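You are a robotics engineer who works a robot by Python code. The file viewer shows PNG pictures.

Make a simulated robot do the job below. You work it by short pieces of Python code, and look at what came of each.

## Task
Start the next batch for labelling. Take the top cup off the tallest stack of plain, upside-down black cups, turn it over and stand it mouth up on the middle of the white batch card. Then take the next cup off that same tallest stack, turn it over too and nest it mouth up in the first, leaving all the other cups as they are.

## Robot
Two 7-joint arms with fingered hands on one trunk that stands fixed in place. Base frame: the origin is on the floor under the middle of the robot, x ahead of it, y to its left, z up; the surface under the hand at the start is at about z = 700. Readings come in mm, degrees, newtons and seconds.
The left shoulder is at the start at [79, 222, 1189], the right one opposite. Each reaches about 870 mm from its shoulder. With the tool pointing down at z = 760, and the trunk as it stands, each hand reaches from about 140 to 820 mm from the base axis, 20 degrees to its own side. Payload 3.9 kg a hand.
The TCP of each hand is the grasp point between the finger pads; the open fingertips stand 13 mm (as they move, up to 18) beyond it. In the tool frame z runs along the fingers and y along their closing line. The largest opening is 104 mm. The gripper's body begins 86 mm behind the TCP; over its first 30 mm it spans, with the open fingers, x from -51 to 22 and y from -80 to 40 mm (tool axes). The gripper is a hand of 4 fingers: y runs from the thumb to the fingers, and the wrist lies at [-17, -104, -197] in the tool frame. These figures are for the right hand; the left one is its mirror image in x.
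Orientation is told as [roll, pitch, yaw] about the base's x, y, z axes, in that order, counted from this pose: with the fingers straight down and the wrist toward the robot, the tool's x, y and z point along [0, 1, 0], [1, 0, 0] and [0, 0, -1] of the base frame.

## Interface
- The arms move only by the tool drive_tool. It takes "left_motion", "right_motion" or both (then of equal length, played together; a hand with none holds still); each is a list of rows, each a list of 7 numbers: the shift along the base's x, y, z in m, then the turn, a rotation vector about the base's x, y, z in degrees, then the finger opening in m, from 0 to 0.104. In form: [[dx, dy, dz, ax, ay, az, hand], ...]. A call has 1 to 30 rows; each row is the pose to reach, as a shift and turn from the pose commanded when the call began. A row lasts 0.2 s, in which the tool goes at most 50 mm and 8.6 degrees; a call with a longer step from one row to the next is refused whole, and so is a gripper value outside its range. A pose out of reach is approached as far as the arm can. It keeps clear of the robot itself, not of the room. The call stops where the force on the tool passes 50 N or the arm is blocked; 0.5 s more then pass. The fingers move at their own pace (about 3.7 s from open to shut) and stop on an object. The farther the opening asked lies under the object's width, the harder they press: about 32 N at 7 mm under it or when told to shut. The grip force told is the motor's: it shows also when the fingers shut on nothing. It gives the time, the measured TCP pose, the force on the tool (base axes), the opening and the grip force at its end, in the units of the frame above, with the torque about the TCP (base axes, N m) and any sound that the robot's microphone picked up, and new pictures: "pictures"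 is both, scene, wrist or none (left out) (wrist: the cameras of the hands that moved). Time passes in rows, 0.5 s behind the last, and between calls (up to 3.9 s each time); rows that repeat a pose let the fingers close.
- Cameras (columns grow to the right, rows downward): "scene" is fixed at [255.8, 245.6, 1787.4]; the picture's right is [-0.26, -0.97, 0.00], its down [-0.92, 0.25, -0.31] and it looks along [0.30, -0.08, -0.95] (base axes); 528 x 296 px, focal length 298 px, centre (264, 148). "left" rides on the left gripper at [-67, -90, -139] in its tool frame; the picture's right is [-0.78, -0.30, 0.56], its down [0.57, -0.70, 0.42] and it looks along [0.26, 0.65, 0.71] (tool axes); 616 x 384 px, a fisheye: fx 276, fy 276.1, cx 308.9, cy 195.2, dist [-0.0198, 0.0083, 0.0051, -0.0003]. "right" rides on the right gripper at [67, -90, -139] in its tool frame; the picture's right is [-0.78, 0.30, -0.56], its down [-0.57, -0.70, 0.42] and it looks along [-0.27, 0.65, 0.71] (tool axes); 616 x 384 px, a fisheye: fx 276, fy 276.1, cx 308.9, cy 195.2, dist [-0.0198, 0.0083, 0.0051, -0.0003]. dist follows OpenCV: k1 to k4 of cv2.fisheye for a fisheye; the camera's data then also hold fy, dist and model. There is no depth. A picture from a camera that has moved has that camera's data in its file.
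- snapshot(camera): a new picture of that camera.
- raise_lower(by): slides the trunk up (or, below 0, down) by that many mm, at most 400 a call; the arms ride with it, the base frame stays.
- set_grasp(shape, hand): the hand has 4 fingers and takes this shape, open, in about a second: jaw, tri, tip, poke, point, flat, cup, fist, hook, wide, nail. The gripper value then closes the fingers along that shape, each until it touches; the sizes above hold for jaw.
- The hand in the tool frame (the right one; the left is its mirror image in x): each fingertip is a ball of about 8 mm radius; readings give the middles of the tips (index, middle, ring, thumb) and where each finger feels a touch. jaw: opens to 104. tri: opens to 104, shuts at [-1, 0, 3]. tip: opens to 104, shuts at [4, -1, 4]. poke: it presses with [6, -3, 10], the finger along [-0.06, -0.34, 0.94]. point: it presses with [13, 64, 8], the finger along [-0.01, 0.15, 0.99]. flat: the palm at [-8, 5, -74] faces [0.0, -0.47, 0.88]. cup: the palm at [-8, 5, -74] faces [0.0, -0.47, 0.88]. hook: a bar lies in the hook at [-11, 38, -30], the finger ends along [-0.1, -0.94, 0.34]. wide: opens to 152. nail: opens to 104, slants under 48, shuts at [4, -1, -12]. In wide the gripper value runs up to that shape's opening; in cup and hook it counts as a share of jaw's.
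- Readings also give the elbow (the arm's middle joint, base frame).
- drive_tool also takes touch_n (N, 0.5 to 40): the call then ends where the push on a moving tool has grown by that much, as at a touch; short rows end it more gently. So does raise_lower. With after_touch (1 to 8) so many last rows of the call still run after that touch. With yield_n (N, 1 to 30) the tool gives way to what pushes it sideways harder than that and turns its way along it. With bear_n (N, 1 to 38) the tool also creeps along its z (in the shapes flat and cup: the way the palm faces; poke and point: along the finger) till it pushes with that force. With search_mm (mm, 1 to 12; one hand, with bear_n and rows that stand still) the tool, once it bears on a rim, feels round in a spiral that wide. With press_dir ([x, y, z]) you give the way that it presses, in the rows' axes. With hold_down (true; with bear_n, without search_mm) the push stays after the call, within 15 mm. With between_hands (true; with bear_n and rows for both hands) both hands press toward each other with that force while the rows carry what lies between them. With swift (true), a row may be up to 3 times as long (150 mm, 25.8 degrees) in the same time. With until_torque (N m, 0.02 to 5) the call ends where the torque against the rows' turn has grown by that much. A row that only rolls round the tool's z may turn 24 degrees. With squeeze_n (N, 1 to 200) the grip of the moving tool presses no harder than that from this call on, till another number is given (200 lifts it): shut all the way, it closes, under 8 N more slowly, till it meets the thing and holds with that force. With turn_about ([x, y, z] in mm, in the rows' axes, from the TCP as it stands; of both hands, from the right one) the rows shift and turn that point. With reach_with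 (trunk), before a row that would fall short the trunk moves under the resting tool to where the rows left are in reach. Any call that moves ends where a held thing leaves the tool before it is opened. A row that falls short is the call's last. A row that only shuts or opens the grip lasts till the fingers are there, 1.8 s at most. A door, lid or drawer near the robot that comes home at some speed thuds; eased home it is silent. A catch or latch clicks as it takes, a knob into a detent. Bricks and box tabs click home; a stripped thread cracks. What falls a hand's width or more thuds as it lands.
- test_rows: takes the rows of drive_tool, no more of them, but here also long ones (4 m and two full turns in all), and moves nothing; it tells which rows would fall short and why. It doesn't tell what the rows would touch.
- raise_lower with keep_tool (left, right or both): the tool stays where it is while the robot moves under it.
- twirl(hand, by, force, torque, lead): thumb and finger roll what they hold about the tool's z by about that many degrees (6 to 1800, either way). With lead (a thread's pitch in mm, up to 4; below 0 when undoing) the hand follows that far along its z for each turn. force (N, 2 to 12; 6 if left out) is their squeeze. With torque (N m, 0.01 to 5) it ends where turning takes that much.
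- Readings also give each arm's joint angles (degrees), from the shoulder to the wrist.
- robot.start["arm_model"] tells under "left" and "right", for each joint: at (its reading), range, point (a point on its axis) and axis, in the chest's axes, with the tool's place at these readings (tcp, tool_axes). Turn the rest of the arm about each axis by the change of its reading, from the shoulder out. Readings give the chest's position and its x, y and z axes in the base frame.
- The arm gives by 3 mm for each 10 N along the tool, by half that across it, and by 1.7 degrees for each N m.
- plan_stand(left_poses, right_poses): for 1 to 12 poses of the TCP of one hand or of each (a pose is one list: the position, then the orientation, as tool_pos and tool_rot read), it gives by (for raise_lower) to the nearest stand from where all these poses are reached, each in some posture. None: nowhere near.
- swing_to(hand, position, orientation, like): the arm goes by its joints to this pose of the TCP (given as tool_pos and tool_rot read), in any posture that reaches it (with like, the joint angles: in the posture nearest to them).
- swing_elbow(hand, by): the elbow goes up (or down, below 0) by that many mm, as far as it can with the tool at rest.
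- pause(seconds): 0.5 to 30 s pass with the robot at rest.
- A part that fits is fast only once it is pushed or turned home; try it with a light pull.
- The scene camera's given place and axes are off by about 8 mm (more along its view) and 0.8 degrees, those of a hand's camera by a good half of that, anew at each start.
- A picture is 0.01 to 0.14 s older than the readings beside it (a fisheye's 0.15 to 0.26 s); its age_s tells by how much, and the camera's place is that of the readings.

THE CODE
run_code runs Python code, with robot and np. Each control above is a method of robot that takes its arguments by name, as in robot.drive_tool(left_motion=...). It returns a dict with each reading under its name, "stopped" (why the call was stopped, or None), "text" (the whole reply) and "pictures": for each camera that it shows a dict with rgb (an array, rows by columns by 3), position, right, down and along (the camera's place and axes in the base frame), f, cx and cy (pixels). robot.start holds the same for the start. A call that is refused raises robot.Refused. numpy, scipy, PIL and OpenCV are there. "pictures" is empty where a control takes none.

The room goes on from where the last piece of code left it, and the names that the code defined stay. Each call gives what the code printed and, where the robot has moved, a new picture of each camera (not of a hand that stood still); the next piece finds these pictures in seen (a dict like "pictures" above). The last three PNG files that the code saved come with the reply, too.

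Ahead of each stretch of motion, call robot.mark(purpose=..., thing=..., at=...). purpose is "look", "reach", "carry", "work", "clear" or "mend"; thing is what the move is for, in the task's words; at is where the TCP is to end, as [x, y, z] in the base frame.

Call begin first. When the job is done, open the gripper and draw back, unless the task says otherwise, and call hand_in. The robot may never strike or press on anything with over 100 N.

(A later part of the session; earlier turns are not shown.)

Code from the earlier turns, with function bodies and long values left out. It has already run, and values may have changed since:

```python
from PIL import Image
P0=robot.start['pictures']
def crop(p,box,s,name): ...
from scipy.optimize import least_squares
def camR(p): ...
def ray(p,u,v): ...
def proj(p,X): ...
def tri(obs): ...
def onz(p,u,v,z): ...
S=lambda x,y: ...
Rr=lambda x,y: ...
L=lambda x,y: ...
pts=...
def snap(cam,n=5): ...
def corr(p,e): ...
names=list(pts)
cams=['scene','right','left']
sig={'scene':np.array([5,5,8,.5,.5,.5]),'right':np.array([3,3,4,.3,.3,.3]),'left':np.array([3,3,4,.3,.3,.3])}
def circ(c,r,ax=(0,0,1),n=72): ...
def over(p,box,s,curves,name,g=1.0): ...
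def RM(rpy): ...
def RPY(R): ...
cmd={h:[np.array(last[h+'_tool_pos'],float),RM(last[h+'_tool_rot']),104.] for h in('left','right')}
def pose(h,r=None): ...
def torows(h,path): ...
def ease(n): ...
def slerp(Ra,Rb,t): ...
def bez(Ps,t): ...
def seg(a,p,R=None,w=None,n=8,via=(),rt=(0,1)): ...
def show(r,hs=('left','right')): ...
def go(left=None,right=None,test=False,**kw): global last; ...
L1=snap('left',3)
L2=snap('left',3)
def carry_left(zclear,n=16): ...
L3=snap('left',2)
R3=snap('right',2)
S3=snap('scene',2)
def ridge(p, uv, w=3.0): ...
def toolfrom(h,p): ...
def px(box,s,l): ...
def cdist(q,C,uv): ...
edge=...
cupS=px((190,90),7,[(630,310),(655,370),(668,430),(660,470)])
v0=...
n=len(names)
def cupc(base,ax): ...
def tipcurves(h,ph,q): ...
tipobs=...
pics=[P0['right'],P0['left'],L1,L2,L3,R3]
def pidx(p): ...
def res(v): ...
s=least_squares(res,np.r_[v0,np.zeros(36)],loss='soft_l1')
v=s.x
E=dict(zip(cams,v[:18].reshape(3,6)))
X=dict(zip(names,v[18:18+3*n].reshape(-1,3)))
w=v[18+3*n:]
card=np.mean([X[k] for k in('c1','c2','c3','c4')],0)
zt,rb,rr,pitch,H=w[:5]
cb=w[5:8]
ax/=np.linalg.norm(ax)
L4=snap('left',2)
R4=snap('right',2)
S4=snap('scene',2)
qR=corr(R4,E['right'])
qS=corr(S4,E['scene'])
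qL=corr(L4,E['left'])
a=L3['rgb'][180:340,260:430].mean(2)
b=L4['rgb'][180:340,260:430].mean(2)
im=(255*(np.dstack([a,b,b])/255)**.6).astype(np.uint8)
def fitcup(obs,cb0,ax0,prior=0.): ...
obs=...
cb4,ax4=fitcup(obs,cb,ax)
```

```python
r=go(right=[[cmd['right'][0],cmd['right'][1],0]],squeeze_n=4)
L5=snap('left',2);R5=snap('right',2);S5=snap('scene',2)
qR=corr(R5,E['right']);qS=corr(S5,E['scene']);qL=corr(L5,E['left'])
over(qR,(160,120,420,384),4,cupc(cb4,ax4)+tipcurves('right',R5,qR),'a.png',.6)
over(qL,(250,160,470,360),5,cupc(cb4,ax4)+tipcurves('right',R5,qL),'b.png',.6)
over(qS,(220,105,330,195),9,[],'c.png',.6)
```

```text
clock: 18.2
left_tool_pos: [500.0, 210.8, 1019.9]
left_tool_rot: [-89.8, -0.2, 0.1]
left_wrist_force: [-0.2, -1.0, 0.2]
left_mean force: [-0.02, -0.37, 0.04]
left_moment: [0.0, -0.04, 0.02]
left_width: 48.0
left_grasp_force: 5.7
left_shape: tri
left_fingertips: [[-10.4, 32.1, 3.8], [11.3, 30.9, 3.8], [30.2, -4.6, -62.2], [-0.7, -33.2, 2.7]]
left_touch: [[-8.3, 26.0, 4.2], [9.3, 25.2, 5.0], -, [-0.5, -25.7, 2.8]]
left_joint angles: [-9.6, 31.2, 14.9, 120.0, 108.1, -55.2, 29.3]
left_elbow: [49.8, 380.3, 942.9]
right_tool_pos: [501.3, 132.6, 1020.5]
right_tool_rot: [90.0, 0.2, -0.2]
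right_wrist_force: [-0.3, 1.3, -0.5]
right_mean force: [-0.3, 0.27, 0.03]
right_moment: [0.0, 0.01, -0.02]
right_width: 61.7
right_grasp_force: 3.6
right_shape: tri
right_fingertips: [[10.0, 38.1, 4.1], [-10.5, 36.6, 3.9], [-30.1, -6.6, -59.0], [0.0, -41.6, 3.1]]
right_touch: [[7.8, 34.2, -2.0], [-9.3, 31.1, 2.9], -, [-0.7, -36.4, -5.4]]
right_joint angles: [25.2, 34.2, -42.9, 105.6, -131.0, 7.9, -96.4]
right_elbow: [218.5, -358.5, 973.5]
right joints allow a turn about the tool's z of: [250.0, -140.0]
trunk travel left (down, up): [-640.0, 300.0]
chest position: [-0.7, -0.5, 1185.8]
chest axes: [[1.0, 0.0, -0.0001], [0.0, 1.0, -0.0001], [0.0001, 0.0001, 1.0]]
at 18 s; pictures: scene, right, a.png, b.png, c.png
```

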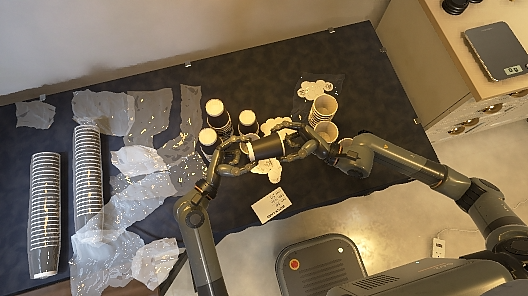

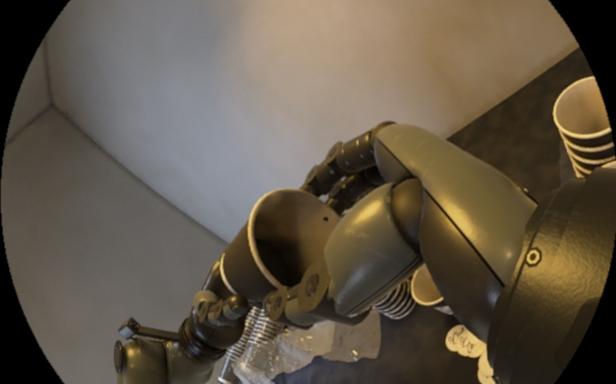

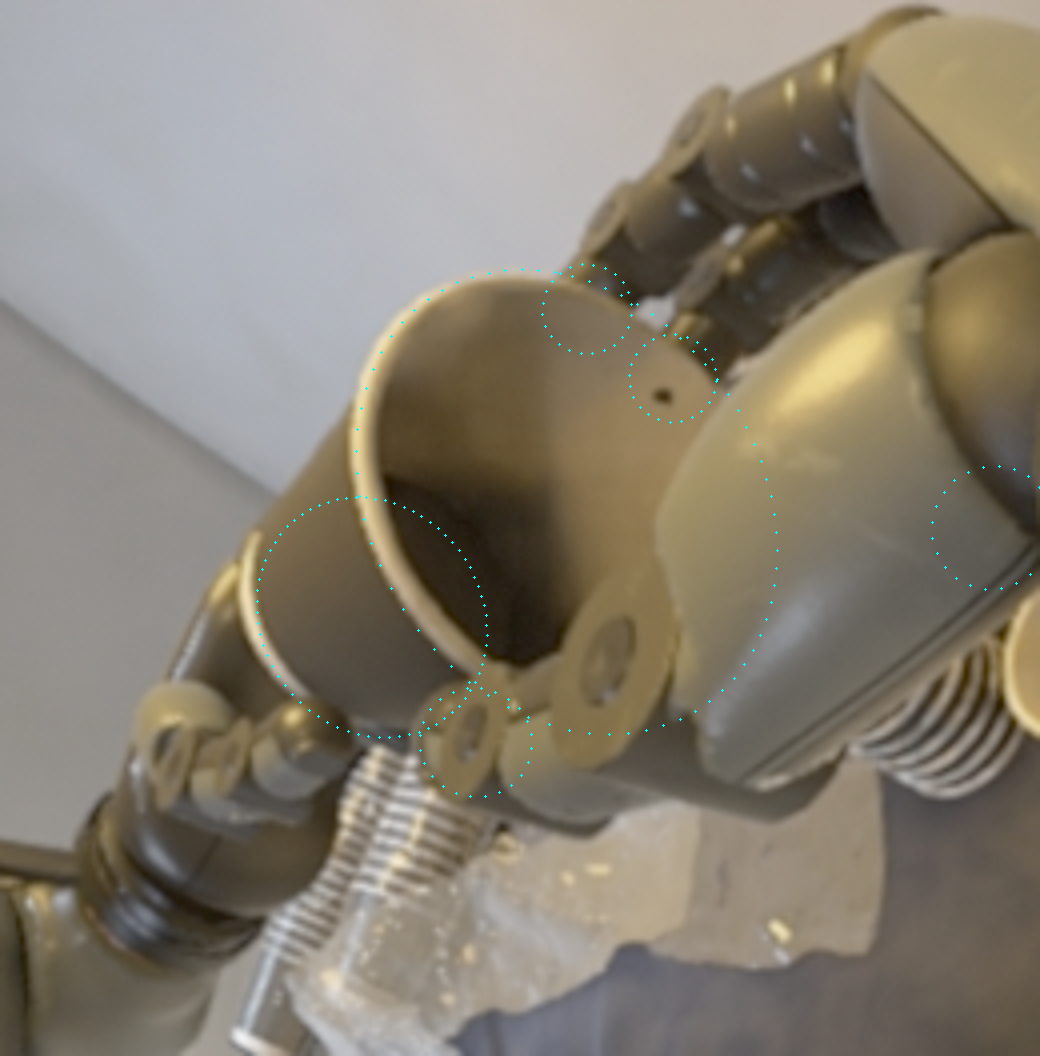

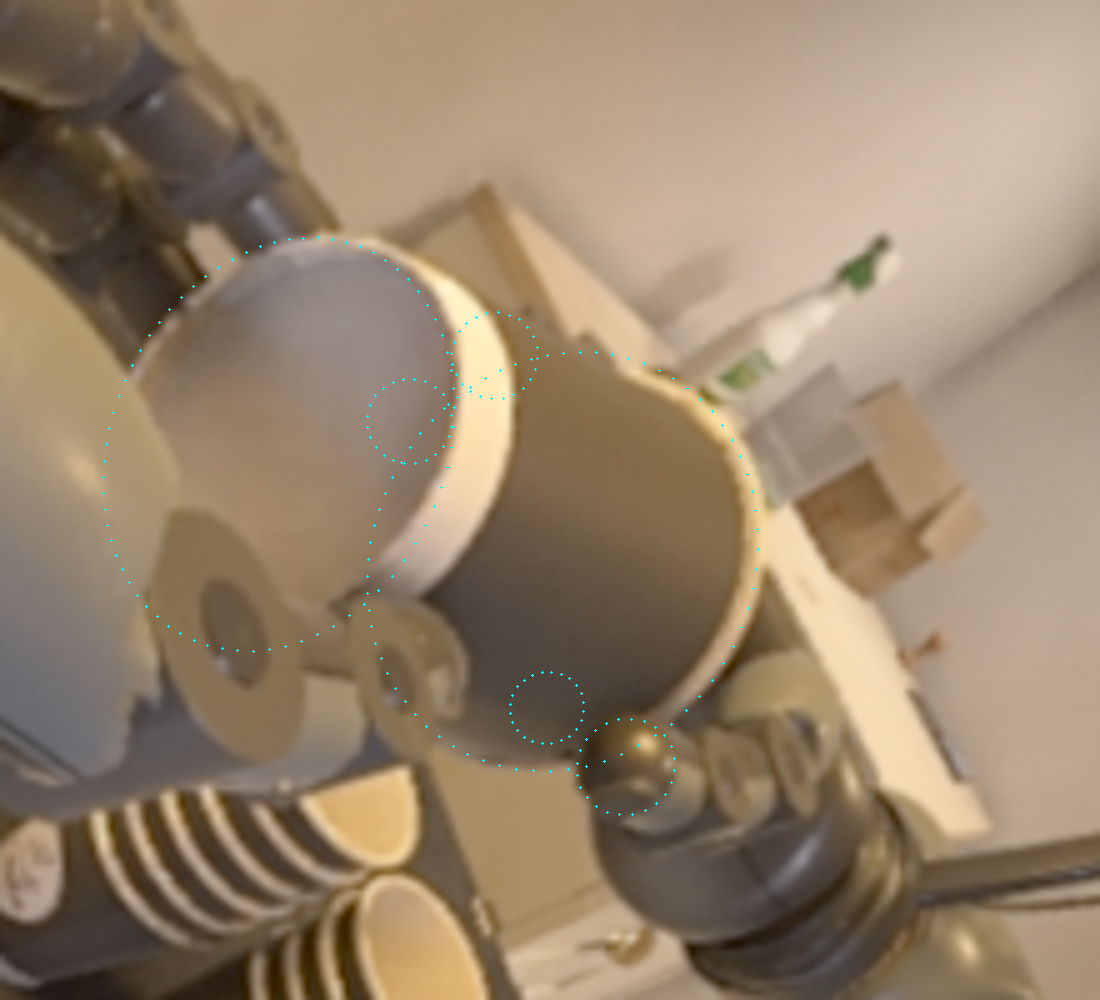

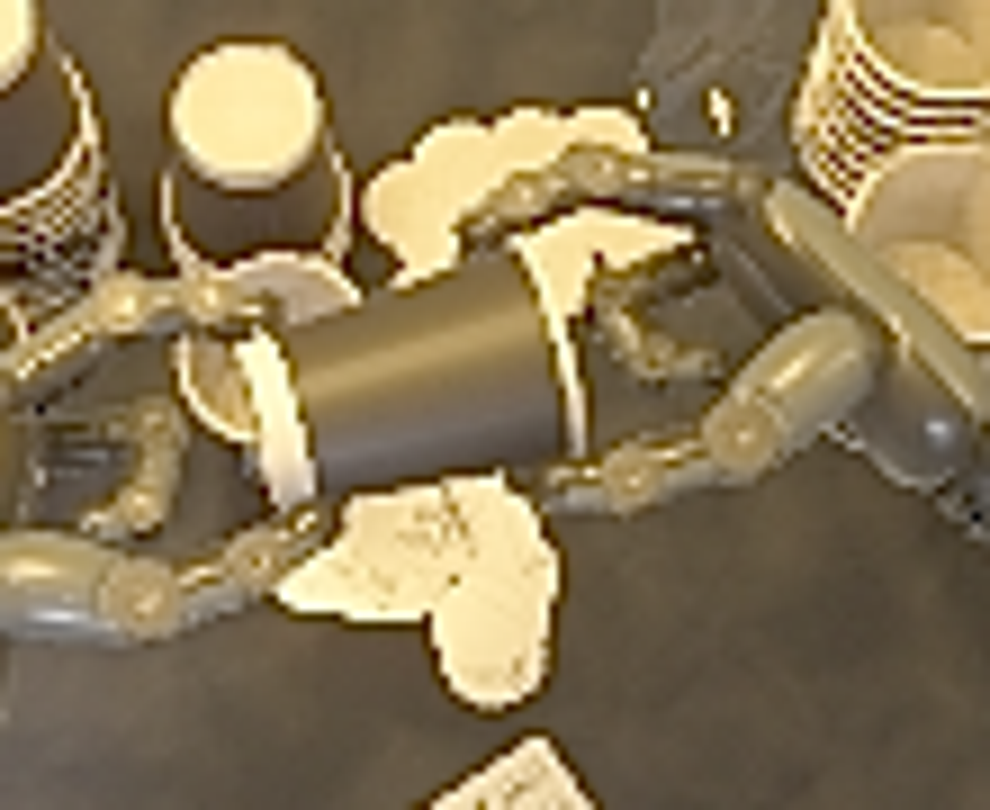

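```python
robot.mark(purpose='clear',thing='first cup (left hand lets go)',at=[500,210,1020])
r=go(left=[[cmd['left'][0],cmd['left'][1],76]])
A2=np.array([713.3,277.3,920.])
YAW=30; RP=RM([0,0,YAW])
N=20
pl=seg(cmd['left'],A2+[0,0,35],RM([0,0,0]),76,n=N,via=[[500,330,1030],[713,280,1080]],rt=(.08,.9))
pr=[list(cmd['right'])]*3+seg(cmd['right'],[391,177,815],RP,0,n=N-3,via=[[470,120,1010],[391,177,940]],rt=(0,.85))
go(left=pl,right=pr,test=True)
for a,b in zip(pl,pr): print(a[0],RPY(a[1]),'|',b[0],RPY(b[1]),b[0]+b[1][:,2]*84)
```

```text
clock: 19.7
left_tool_pos: [499.9, 211.1, 1019.9]
left_tool_rot: [-89.8, -0.1, 0.1]
left_wrist_force: [-0.5, 0.0, 1.3]
left_mean force: [-0.25, -0.23, 0.11]
left_moment: [0.01, 0.01, 0.03]
left_width: 75.1
left_grasp_force: 0.0
left_shape: tri
left_fingertips: [[-10.8, 45.2, 3.9], [11.2, 44.7, 3.7], [30.1, -7.4, -54.2], [-0.1, -47.4, 3.6]]
left_joint angles: [-9.6, 31.2, 15.0, 119.9, 108.2, -55.2, 29.2]
left_elbow: [49.8, 379.3, 944.5]
right_tool_pos: [501.3, 132.3, 1020.6]
right_tool_rot: [90.0, 0.1, -0.1]
right_wrist_force: [-0.5, -0.1, -0.5]
right_mean force: [-0.02, 0.29, -0.09]
right_moment: [-0.01, -0.02, -0.01]
right_width: 61.7
right_grasp_force: 4.6
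right_shape: tri
right_fingertips: [[10.0, 38.1, 4.1], [-10.5, 36.6, 3.9], [-29.9, -5.4, -60.0], [0.0, -41.6, 3.1]]
right_touch: [[8.1, 33.8, -2.5], [-8.9, 30.9, 2.6], -, [-0.6, -37.0, -5.5]]
right_joint angles: [25.3, 34.3, -43.0, 105.6, -130.9, 7.8, -96.4]
right_elbow: [220.0, -358.9, 972.3]
left joints allow a turn about the tool's z of: [120.0, -170.0]
trunk travel left (down, up): [-640.0, 300.0]
chest position: [-0.7, -0.5, 1185.8]
chest axes: [[1.0, 0.0, -0.0001], [0.0, 1.0, -0.0001], [0.0001, 0.0001, 1.0]]
every row is in reach
left fingertips at the last pose, as now bent (base frame): [[758.0, 266.0, 951.0], [758.0, 288.0, 951.0], [706.0, 307.0, 1010.0], [666.0, 277.0, 953.0]]
right fingertips at the last pose, as now bent (base frame): [[418.0, 204.0, 812.0], [428.0, 186.0, 812.0], [400.0, 148.0, 876.0], [354.0, 156.0, 813.0]]
[ 500.22  216.49 1020.6 ] [-90.   0.   0.] | [ 501.5  132.  1019.5] [90.  0.  0.] [ 501.5  216.  1019.5]
[ 501.9   228.46 1022.  ] [-90.   0.   0.] | [ 501.5  132.  1019.5] [90.  0.  0.] [ 501.5  216.  1019.5]
[ 507.3   244.   1024.52] [-86.59   0.     0.  ] | [ 501.5  132.  1019.5] [90.  0.  0.] [ 501.5  216.  1019.5]
[ 515.78  256.84 1027.34] [-80.49   0.     0.  ] | [ 499.33  131.3  1018.78] [87.7  -0.6   0.63] [ 498.45  215.23 1015.41]
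[ 526.88  267.2  1030.23] [-74.39   0.     0.  ] | [ 494.6   130.48 1016.79] [83.09 -1.73  1.95] [ 492.07  213.83 1006.69]
[ 540.18  275.31 1032.98] [-68.29   0.     0.  ] | [ 486.67  130.58 1012.49] [76.11 -3.21  4.1 ] [481.96 212.   992.35]
[ 555.23  281.38 1035.37] [-62.2   0.    0. ] | [ 477.91  132.07 1006.58] [69.07 -4.42  6.41] [471.44 210.3  976.67]
[ 571.6   285.65 1037.17] [-56.1   0.    0. ] | [468.57 134.73 999.1 ] [61.98 -5.33  8.86] [460.76 208.56 959.81]
[ 588.85  288.34 1038.16] [-50.   0.   0.] | [458.85 138.33 990.04] [54.85 -5.94 11.41] [450.17 206.65 941.93]
[ 606.54  289.66 1038.12] [-43.9   0.    0. ] | [449.   142.66 979.41] [47.69 -6.22 14.02] [439.9  204.41 923.2 ]
[ 624.23  289.85 1036.84] [-37.8   0.    0. ] | [439.22 147.47 967.23] [40.52 -6.18 16.64] [430.18 201.73 903.75]
[ 641.48  289.13 1034.08] [-31.71   0.     0.  ] | [429.76 152.57 953.51] [33.37 -5.81 19.23] [421.25 198.53 883.71]
[ 657.87  287.72 1029.63] [-25.61   0.     0.  ] | [420.82 157.7  938.25] [26.24 -5.13 21.76] [413.31 194.7  863.21]
[ 672.94  285.84 1023.27] [-19.51   0.     0.  ] | [412.65 162.67 921.46] [19.16 -4.14 24.18] [406.58 190.17 842.32]
[ 686.26  283.72 1014.77] [-13.41   0.     0.  ] | [405.45 167.23 903.16] [12.14 -2.86 26.46] [401.26 184.87 821.14]
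[ 697.4   281.59 1003.91] [-7.32  0.    0.  ] | [399.47 171.17 883.36] [ 5.18 -1.32 28.56] [397.53 178.75 799.72]
[705.91 279.65 990.48] [-1.22  0.    0.  ] | [394.91 174.26 862.05] [ 0.  0. 30.] [394.91 174.26 778.05]
[711.35 278.15 974.25] [ 0.  0. -0.] | [392.02 176.28 839.27] [ 0.  0. 30.] [392.02 176.28 755.27]
[713.07 277.5  961.77] [ 0.  0. -0.] | [391.12 176.92 823.25] [ 0.  0. 30.] [391.12 176.92 739.25]
[713.3 277.3 955. ] [ 0.  0. -0.] | [391. 177. 815.] [ 0.  0. 30.] [391. 177. 731.]
at 20 s; pictures: scene, left
```

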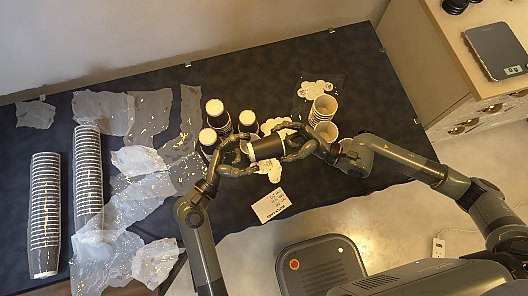

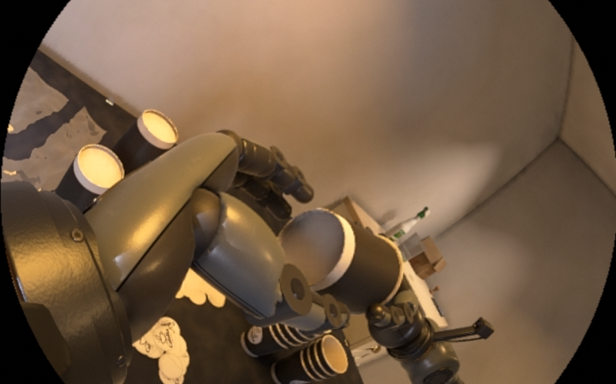

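```python
L6=snap('left',2);R6=snap('right',2)
over(corr(L6,E['left']),(250,160,470,360),5,cupc(cb4,ax4),'a.png',.6)
robot.mark(purpose='carry',thing='first cup, mouth up to the middle of the white batch card',at=[391,177,788])
r=go(left=pl,right=pr)
R7=snap('right',3);L7=snap('left',2);S7=snap('scene',2)
t,R=toolfrom('right',R7); print(t,RPY(R))
cardc=[np.linspace(X[a],X[b],20) for a,b in(('c1','c2'),('c2','c3'),('c3','c4'),('c4','c1'))]
qR=corr(R7,E['right'])
over(qR,(120,140,400,384),5,cupc(t+R@[-.85,-.8,83],R@[.02,.02,-1])+cardc+[circ(card,rb)],'b.png',.7)
a=R6['rgb'][160:340,190:370].mean(2); b=R7['rgb'][160:340,190:370].mean(2)
im=(255*(np.dstack([a,b,b])/255)**.6).astype(np.uint8); Image.fromarray(im).resize((180*5,180*5),Image.BICUBIC).save('c.png')
```

```text
clock: 24.2
left_tool_pos: [713.5, 276.9, 954.4]
left_tool_rot: [0.1, 0.1, 0.1]
left_wrist_force: [-0.4, 0.5, -0.1]
left_moment: [0.03, 0.02, 0.01]
left_width: 75.2
left_grasp_force: 0.1
left_shape: tri
left_fingertips: [[-10.8, 45.2, 3.9], [11.2, 44.7, 3.7], [30.1, -7.4, -54.2], [-0.1, -47.4, 3.6]]
left_joint angles: [46.0, 50.6, -36.6, 86.9, 45.3, -68.8, 35.5]
left_elbow: [282.5, 402.9, 1085.1]
right_tool_pos: [389.9, 176.7, 816.5]
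right_tool_rot: [0.0, -0.1, 29.9]
right_wrist_force: [-0.3, 0.2, -0.5]
right_moment: [-0.01, -0.01, -0.03]
right_width: 61.8
right_grasp_force: 4.2
right_shape: tri
right_fingertips: [[10.0, 38.1, 4.1], [-10.5, 36.6, 3.9], [-29.9, -5.4, -60.0], [0.0, -41.6, 3.1]]
right_touch: [[8.0, 34.4, -1.9], [-9.4, 31.7, 3.0], -, [0.0, -36.4, -6.4]]
right_joint angles: [60.1, 16.5, -75.2, 99.6, -152.7, 73.9, -113.6]
right_elbow: [342.2, -232.2, 1055.9]
left joints allow a turn about the tool's z of: [70.0, -100.0]
right joints allow a turn about the tool's z of: [90.0, -40.0]
trunk travel left (down, up): [-640.0, 300.0]
chest position: [-0.6, -0.6, 1186.6]
chest axes: [[1.0, 0.0, -0.0002], [0.0, 1.0, 0.0], [0.0002, 0.0, 1.0]]
[389.14 178.5  815.65] [ 0.09 -0.17 30.03]
at 24 s; pictures: scene, right, left, a.png, b.png, c.png
```

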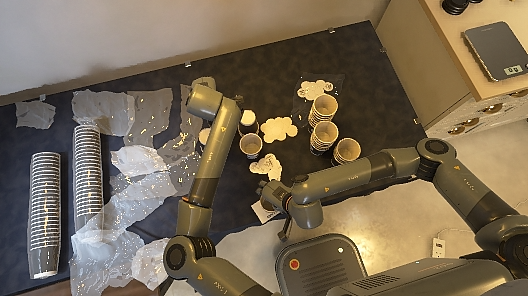

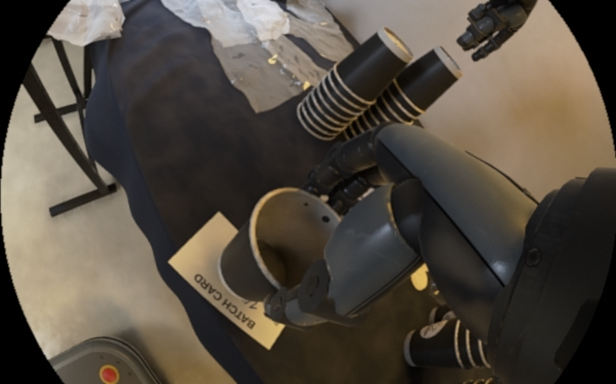

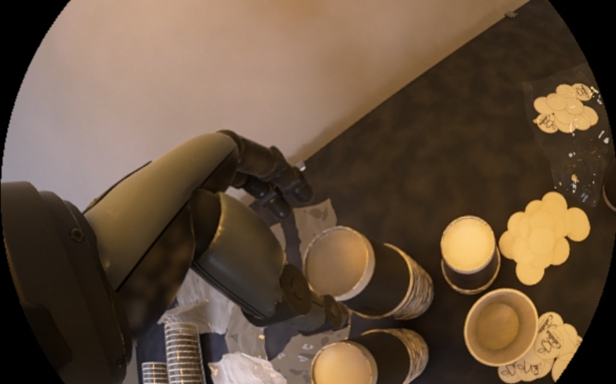

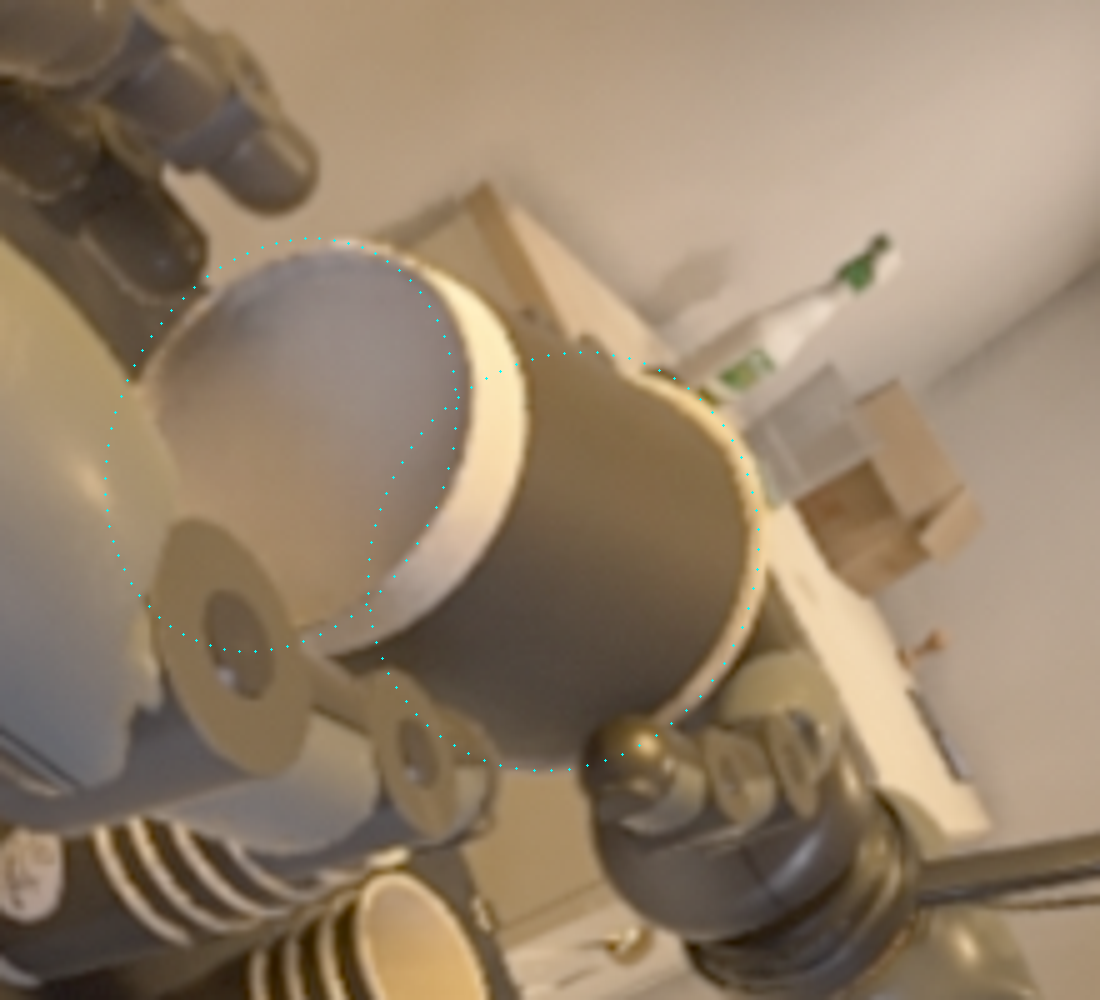

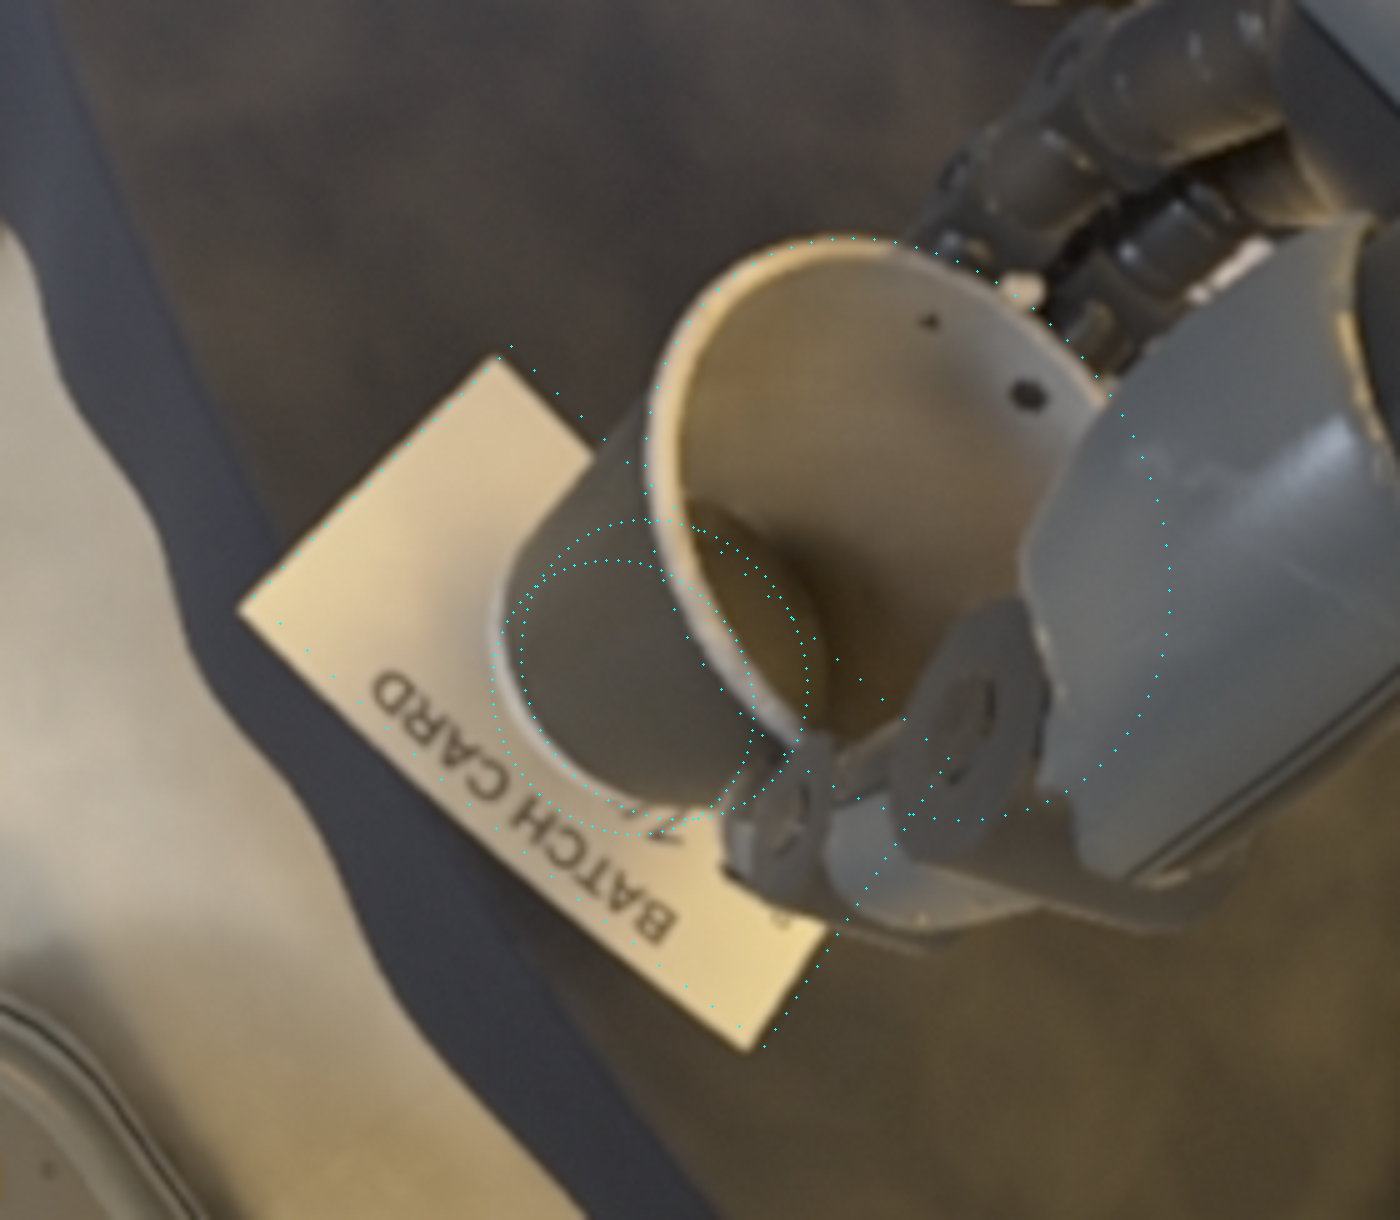

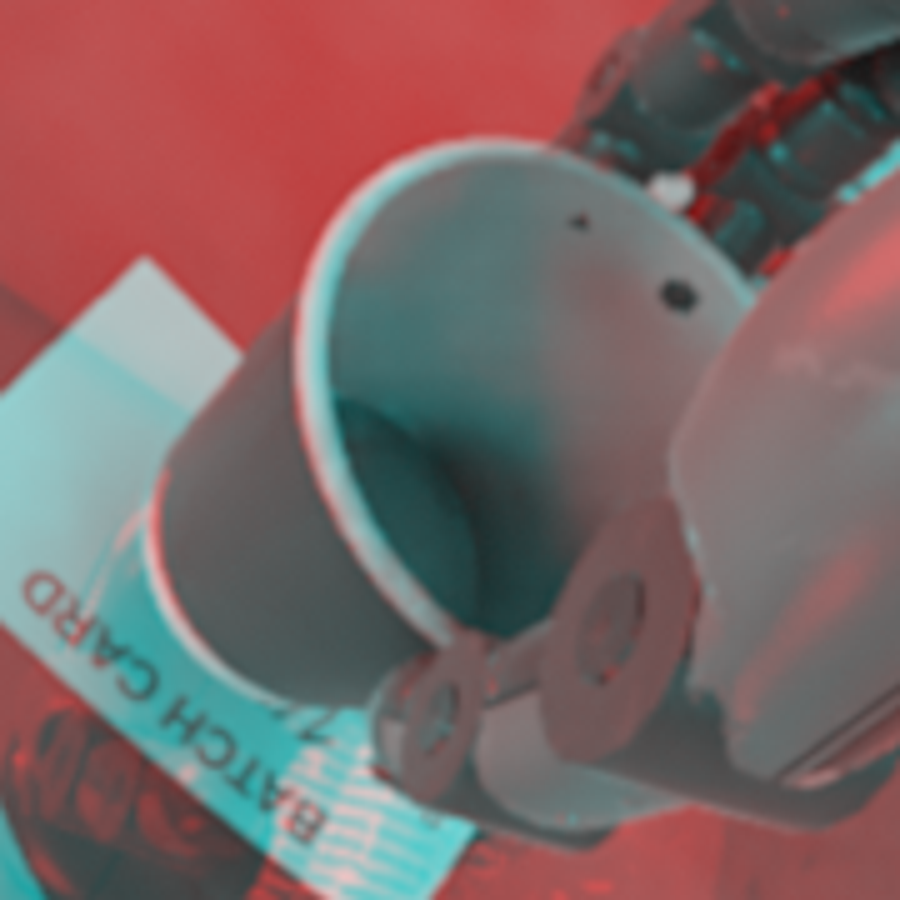

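```python
uv=dict(zip(('c4','c3','c2'),px((120,140),5,[(496,353),(236,608),(749,1053)])))
for z in(699,702,705):
    P={k:onz(qR,*uv[k],z) for k in uv}
    print(z,(P['c4']+P['c2'])/2,np.linalg.norm(P['c4']-P['c3']),np.linalg.norm(P['c2']-P['c3']))
for k in uv:
    print(k,tri([(qR,*uv[k])]+[(corr(P0[c],E[c]),*pts[k][i][1:]) for i,c in enumerate(cams)]))
```

```text
699 [389.58 176.16 699.  ] 78.09492076595467 129.45968123170692
702 [388.33 176.29 702.  ] 77.17823473311519 127.94007047550132
705 [387.08 176.42 705.  ] 76.26154870027554 126.4204597192957
c4 (array([408.01, 249.22, 699.69]), array([1.31, 0.38, 0.83, 1.16]))
c3 (array([334.75, 225.47, 701.68]), array([2.56, 1.04, 2.  , 1.  ]))
c2 (array([373.45, 103.19, 700.74]), array([1.8 , 1.66, 1.16, 0.4 ]))
at 24 s; pictures: none, as the robot has not moved
```

```python
a=cmd['right']
zs=[811,806,801,796,792,789,787,785.5,784,782.5,781,779.5,778]
pr=[[np.array([391.5,175.5,z]),RP,0] for z in zs]
r=go(right=pr,touch_n=1.5)
R8=snap('right',3); qR=corr(R8,E['right']); t,R=toolfrom('right',R8); print(t,RPY(R))
card=np.array([389,176.3,701.])
over(qR,(120,140,400,384),5,cupc(card,[0,0,1]),'b.png',.7)
```

```text
clock: 27.4
left_tool_pos: [713.4, 276.8, 954.5]
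left_tool_rot: [0.0, 0.1, 0.1]
left_wrist_force: [0.2, -0.3, 0.2]
left_moment: [-0.02, 0.0, 0.02]
left_width: 75.2
left_grasp_force: 0.1
left_shape: tri
left_fingertips: [[-10.8, 45.2, 3.9], [11.2, 44.7, 3.7], [30.1, -7.4, -54.2], [-0.1, -47.4, 3.6]]
left_joint angles: [46.0, 50.6, -36.6, 86.9, 45.3, -68.8, 35.5]
left_elbow: [282.5, 402.9, 1085.1]
right_tool_pos: [391.9, 175.4, 781.2]
right_tool_rot: [0.1, -0.1, 29.9]
right_wrist_force: [0.3, -0.1, -0.2]
right_moment: [-0.02, -0.01, -0.01]
right_width: 60.8
right_grasp_force: 4.1
right_shape: tri
right_fingertips: [[10.4, 38.1, 4.2], [-10.5, 36.6, 3.9], [-29.9, -5.4, -60.0], [-0.3, -41.7, 3.2]]
right_touch: [[7.9, 32.0, 1.0], [-8.9, 30.8, 3.0], -, [-0.1, -35.1, -2.1]]
right_joint angles: [58.2, 15.9, -78.2, 96.3, -155.4, 70.0, -112.4]
right_elbow: [333.7, -227.4, 1045.4]
right joints allow a turn about the tool's z of: [80.0, -40.0]
trunk travel left (down, up): [-640.0, 300.0]
chest position: [-0.7, -0.5, 1186.6]
chest axes: [[1.0, 0.0, -0.0001], [0.0, 1.0, -0.0001], [0.0001, 0.0001, 1.0]]
stopped in row 13 (right hand): the force on the tool changed by as much as was asked; the commanded pose now lies on the row's line, as far along as the tool got
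[389.91 175.62 781.21] [ 0.07 -0.19 30.01]
at 27 s; pictures: scene, right, b.png
```

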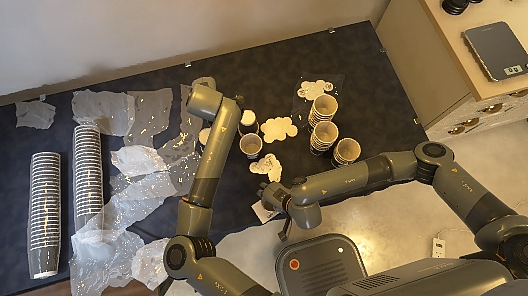

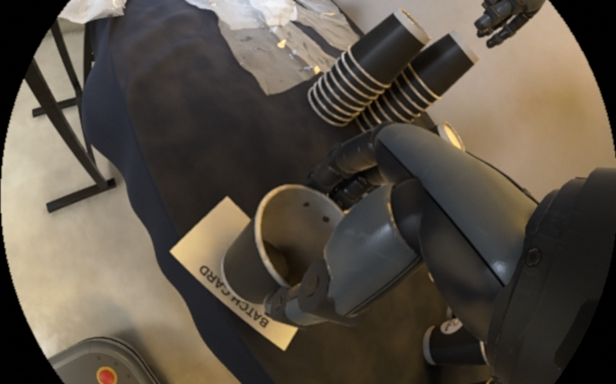

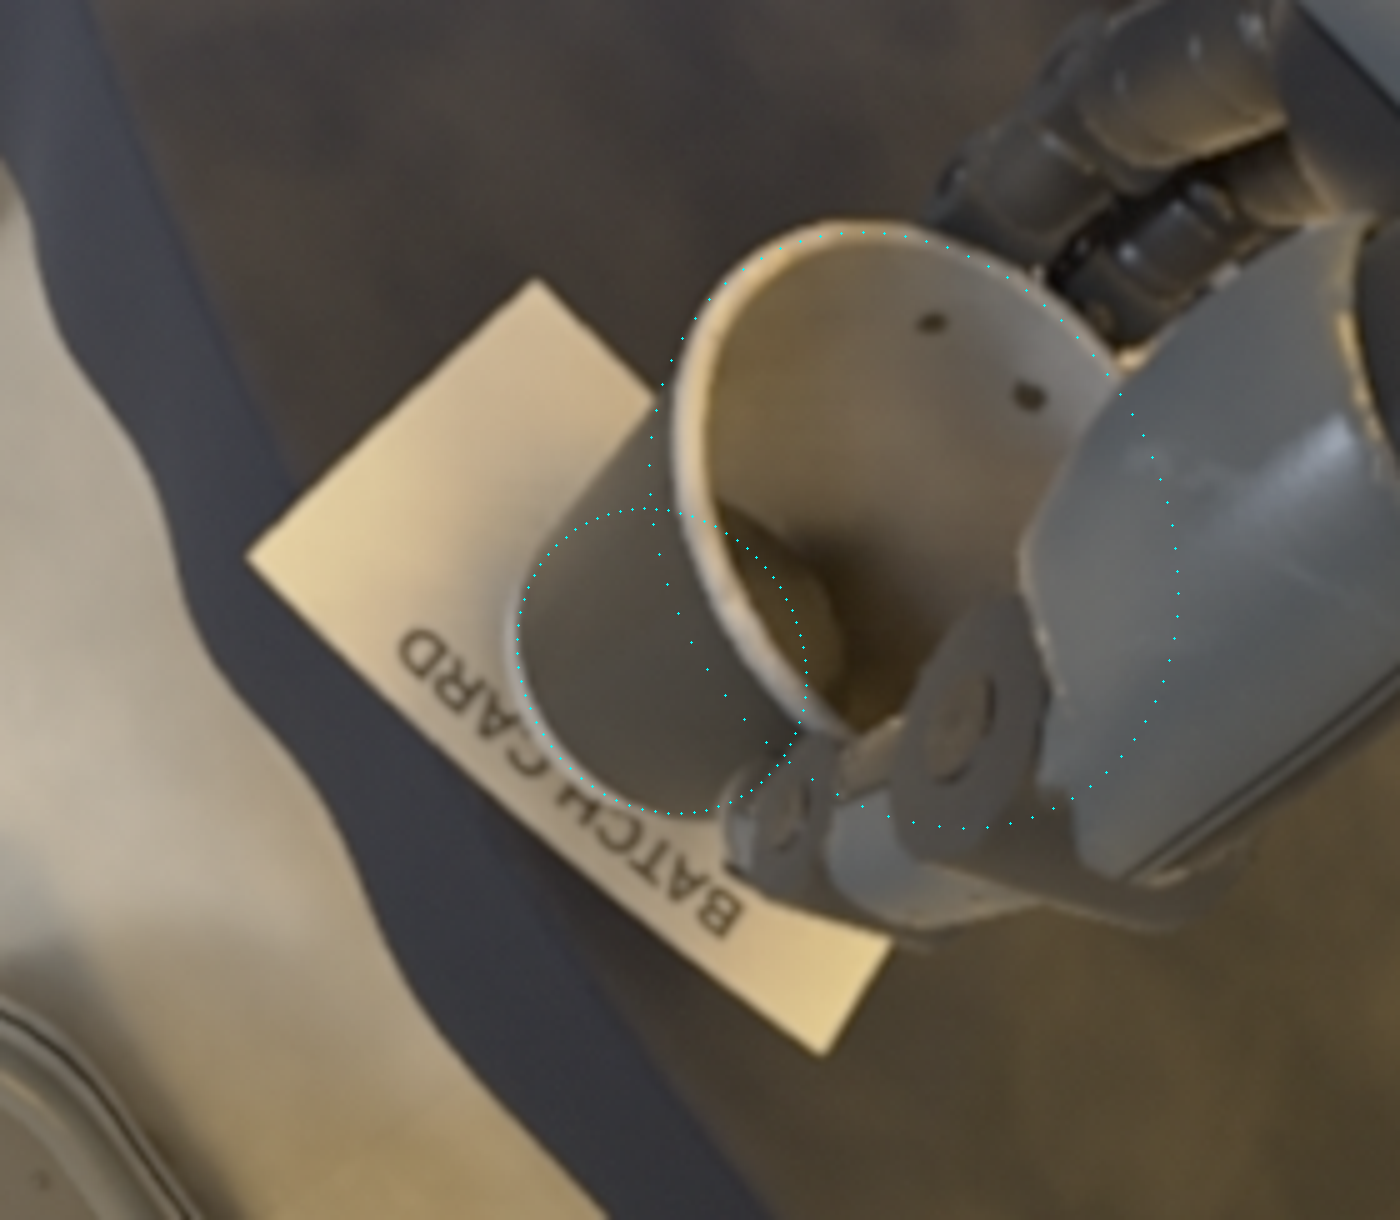

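```python
cmd['right']=[np.array([391.5,175.5,781.]),RP,0]
robot.mark(purpose='clear',thing='first cup on the batch card',at=[391,176,830])
r=go(right=[[cmd['right'][0],RP,98]])
R9=snap('right',3); qR=corr(R9,E['right'])
over(qR,(120,140,400,384),4,cupc(card,[0,0,1]),'b.png',.7)
qL=corr(L7,E['left']); print(toolfrom('left',L7)[0])
over(qL,(230,140,450,360),5,cupc(A2,[0,0,-1]),'a.png',.6)
```

```text
clock: 29.1
left_tool_pos: [713.4, 276.8, 954.4]
left_tool_rot: [0.0, 0.1, 0.1]
left_wrist_force: [0.4, -0.6, 0.5]
left_mean force: [-0.05, 0.03, -0.1]
left_moment: [0.01, -0.01, 0.04]
left_width: 75.2
left_grasp_force: 0.1
left_shape: tri
left_fingertips: [[-10.8, 45.2, 3.9], [11.2, 44.7, 3.7], [30.1, -7.4, -54.2], [-0.1, -47.4, 3.6]]
left_joint angles: [46.0, 50.6, -36.6, 86.9, 45.3, -68.8, 35.5]
left_elbow: [282.5, 402.9, 1085.1]
right_tool_pos: [392.0, 175.5, 781.3]
right_tool_rot: [0.1, -0.1, 29.9]
right_wrist_force: [-0.2, 0.5, 0.0]
right_mean force: [0.2, -0.09, -0.07]
right_moment: [-0.01, 0.0, 0.01]
right_width: 92.8
right_grasp_force: 0.0
right_shape: tri
right_fingertips: [[12.1, 52.0, 4.1], [-11.2, 56.4, 3.5], [-30.2, -7.9, -53.6], [0.5, -56.6, 2.3]]
right_joint angles: [58.2, 15.9, -78.2, 96.3, -155.3, 70.0, -112.4]
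right_elbow: [333.7, -227.4, 1045.4]
right joints allow a turn about the tool's z of: [80.0, -40.0]
trunk travel left (down, up): [-640.0, 300.0]
chest position: [-0.7, -0.4, 1186.6]
chest axes: [[1.0, 0.0, -0.0002], [0.0, 1.0, -0.0001], [0.0002, 0.0001, 1.0]]
[713.11 275.49 954.47]
at 29 s; pictures: scene, right, b.png, a.png
```

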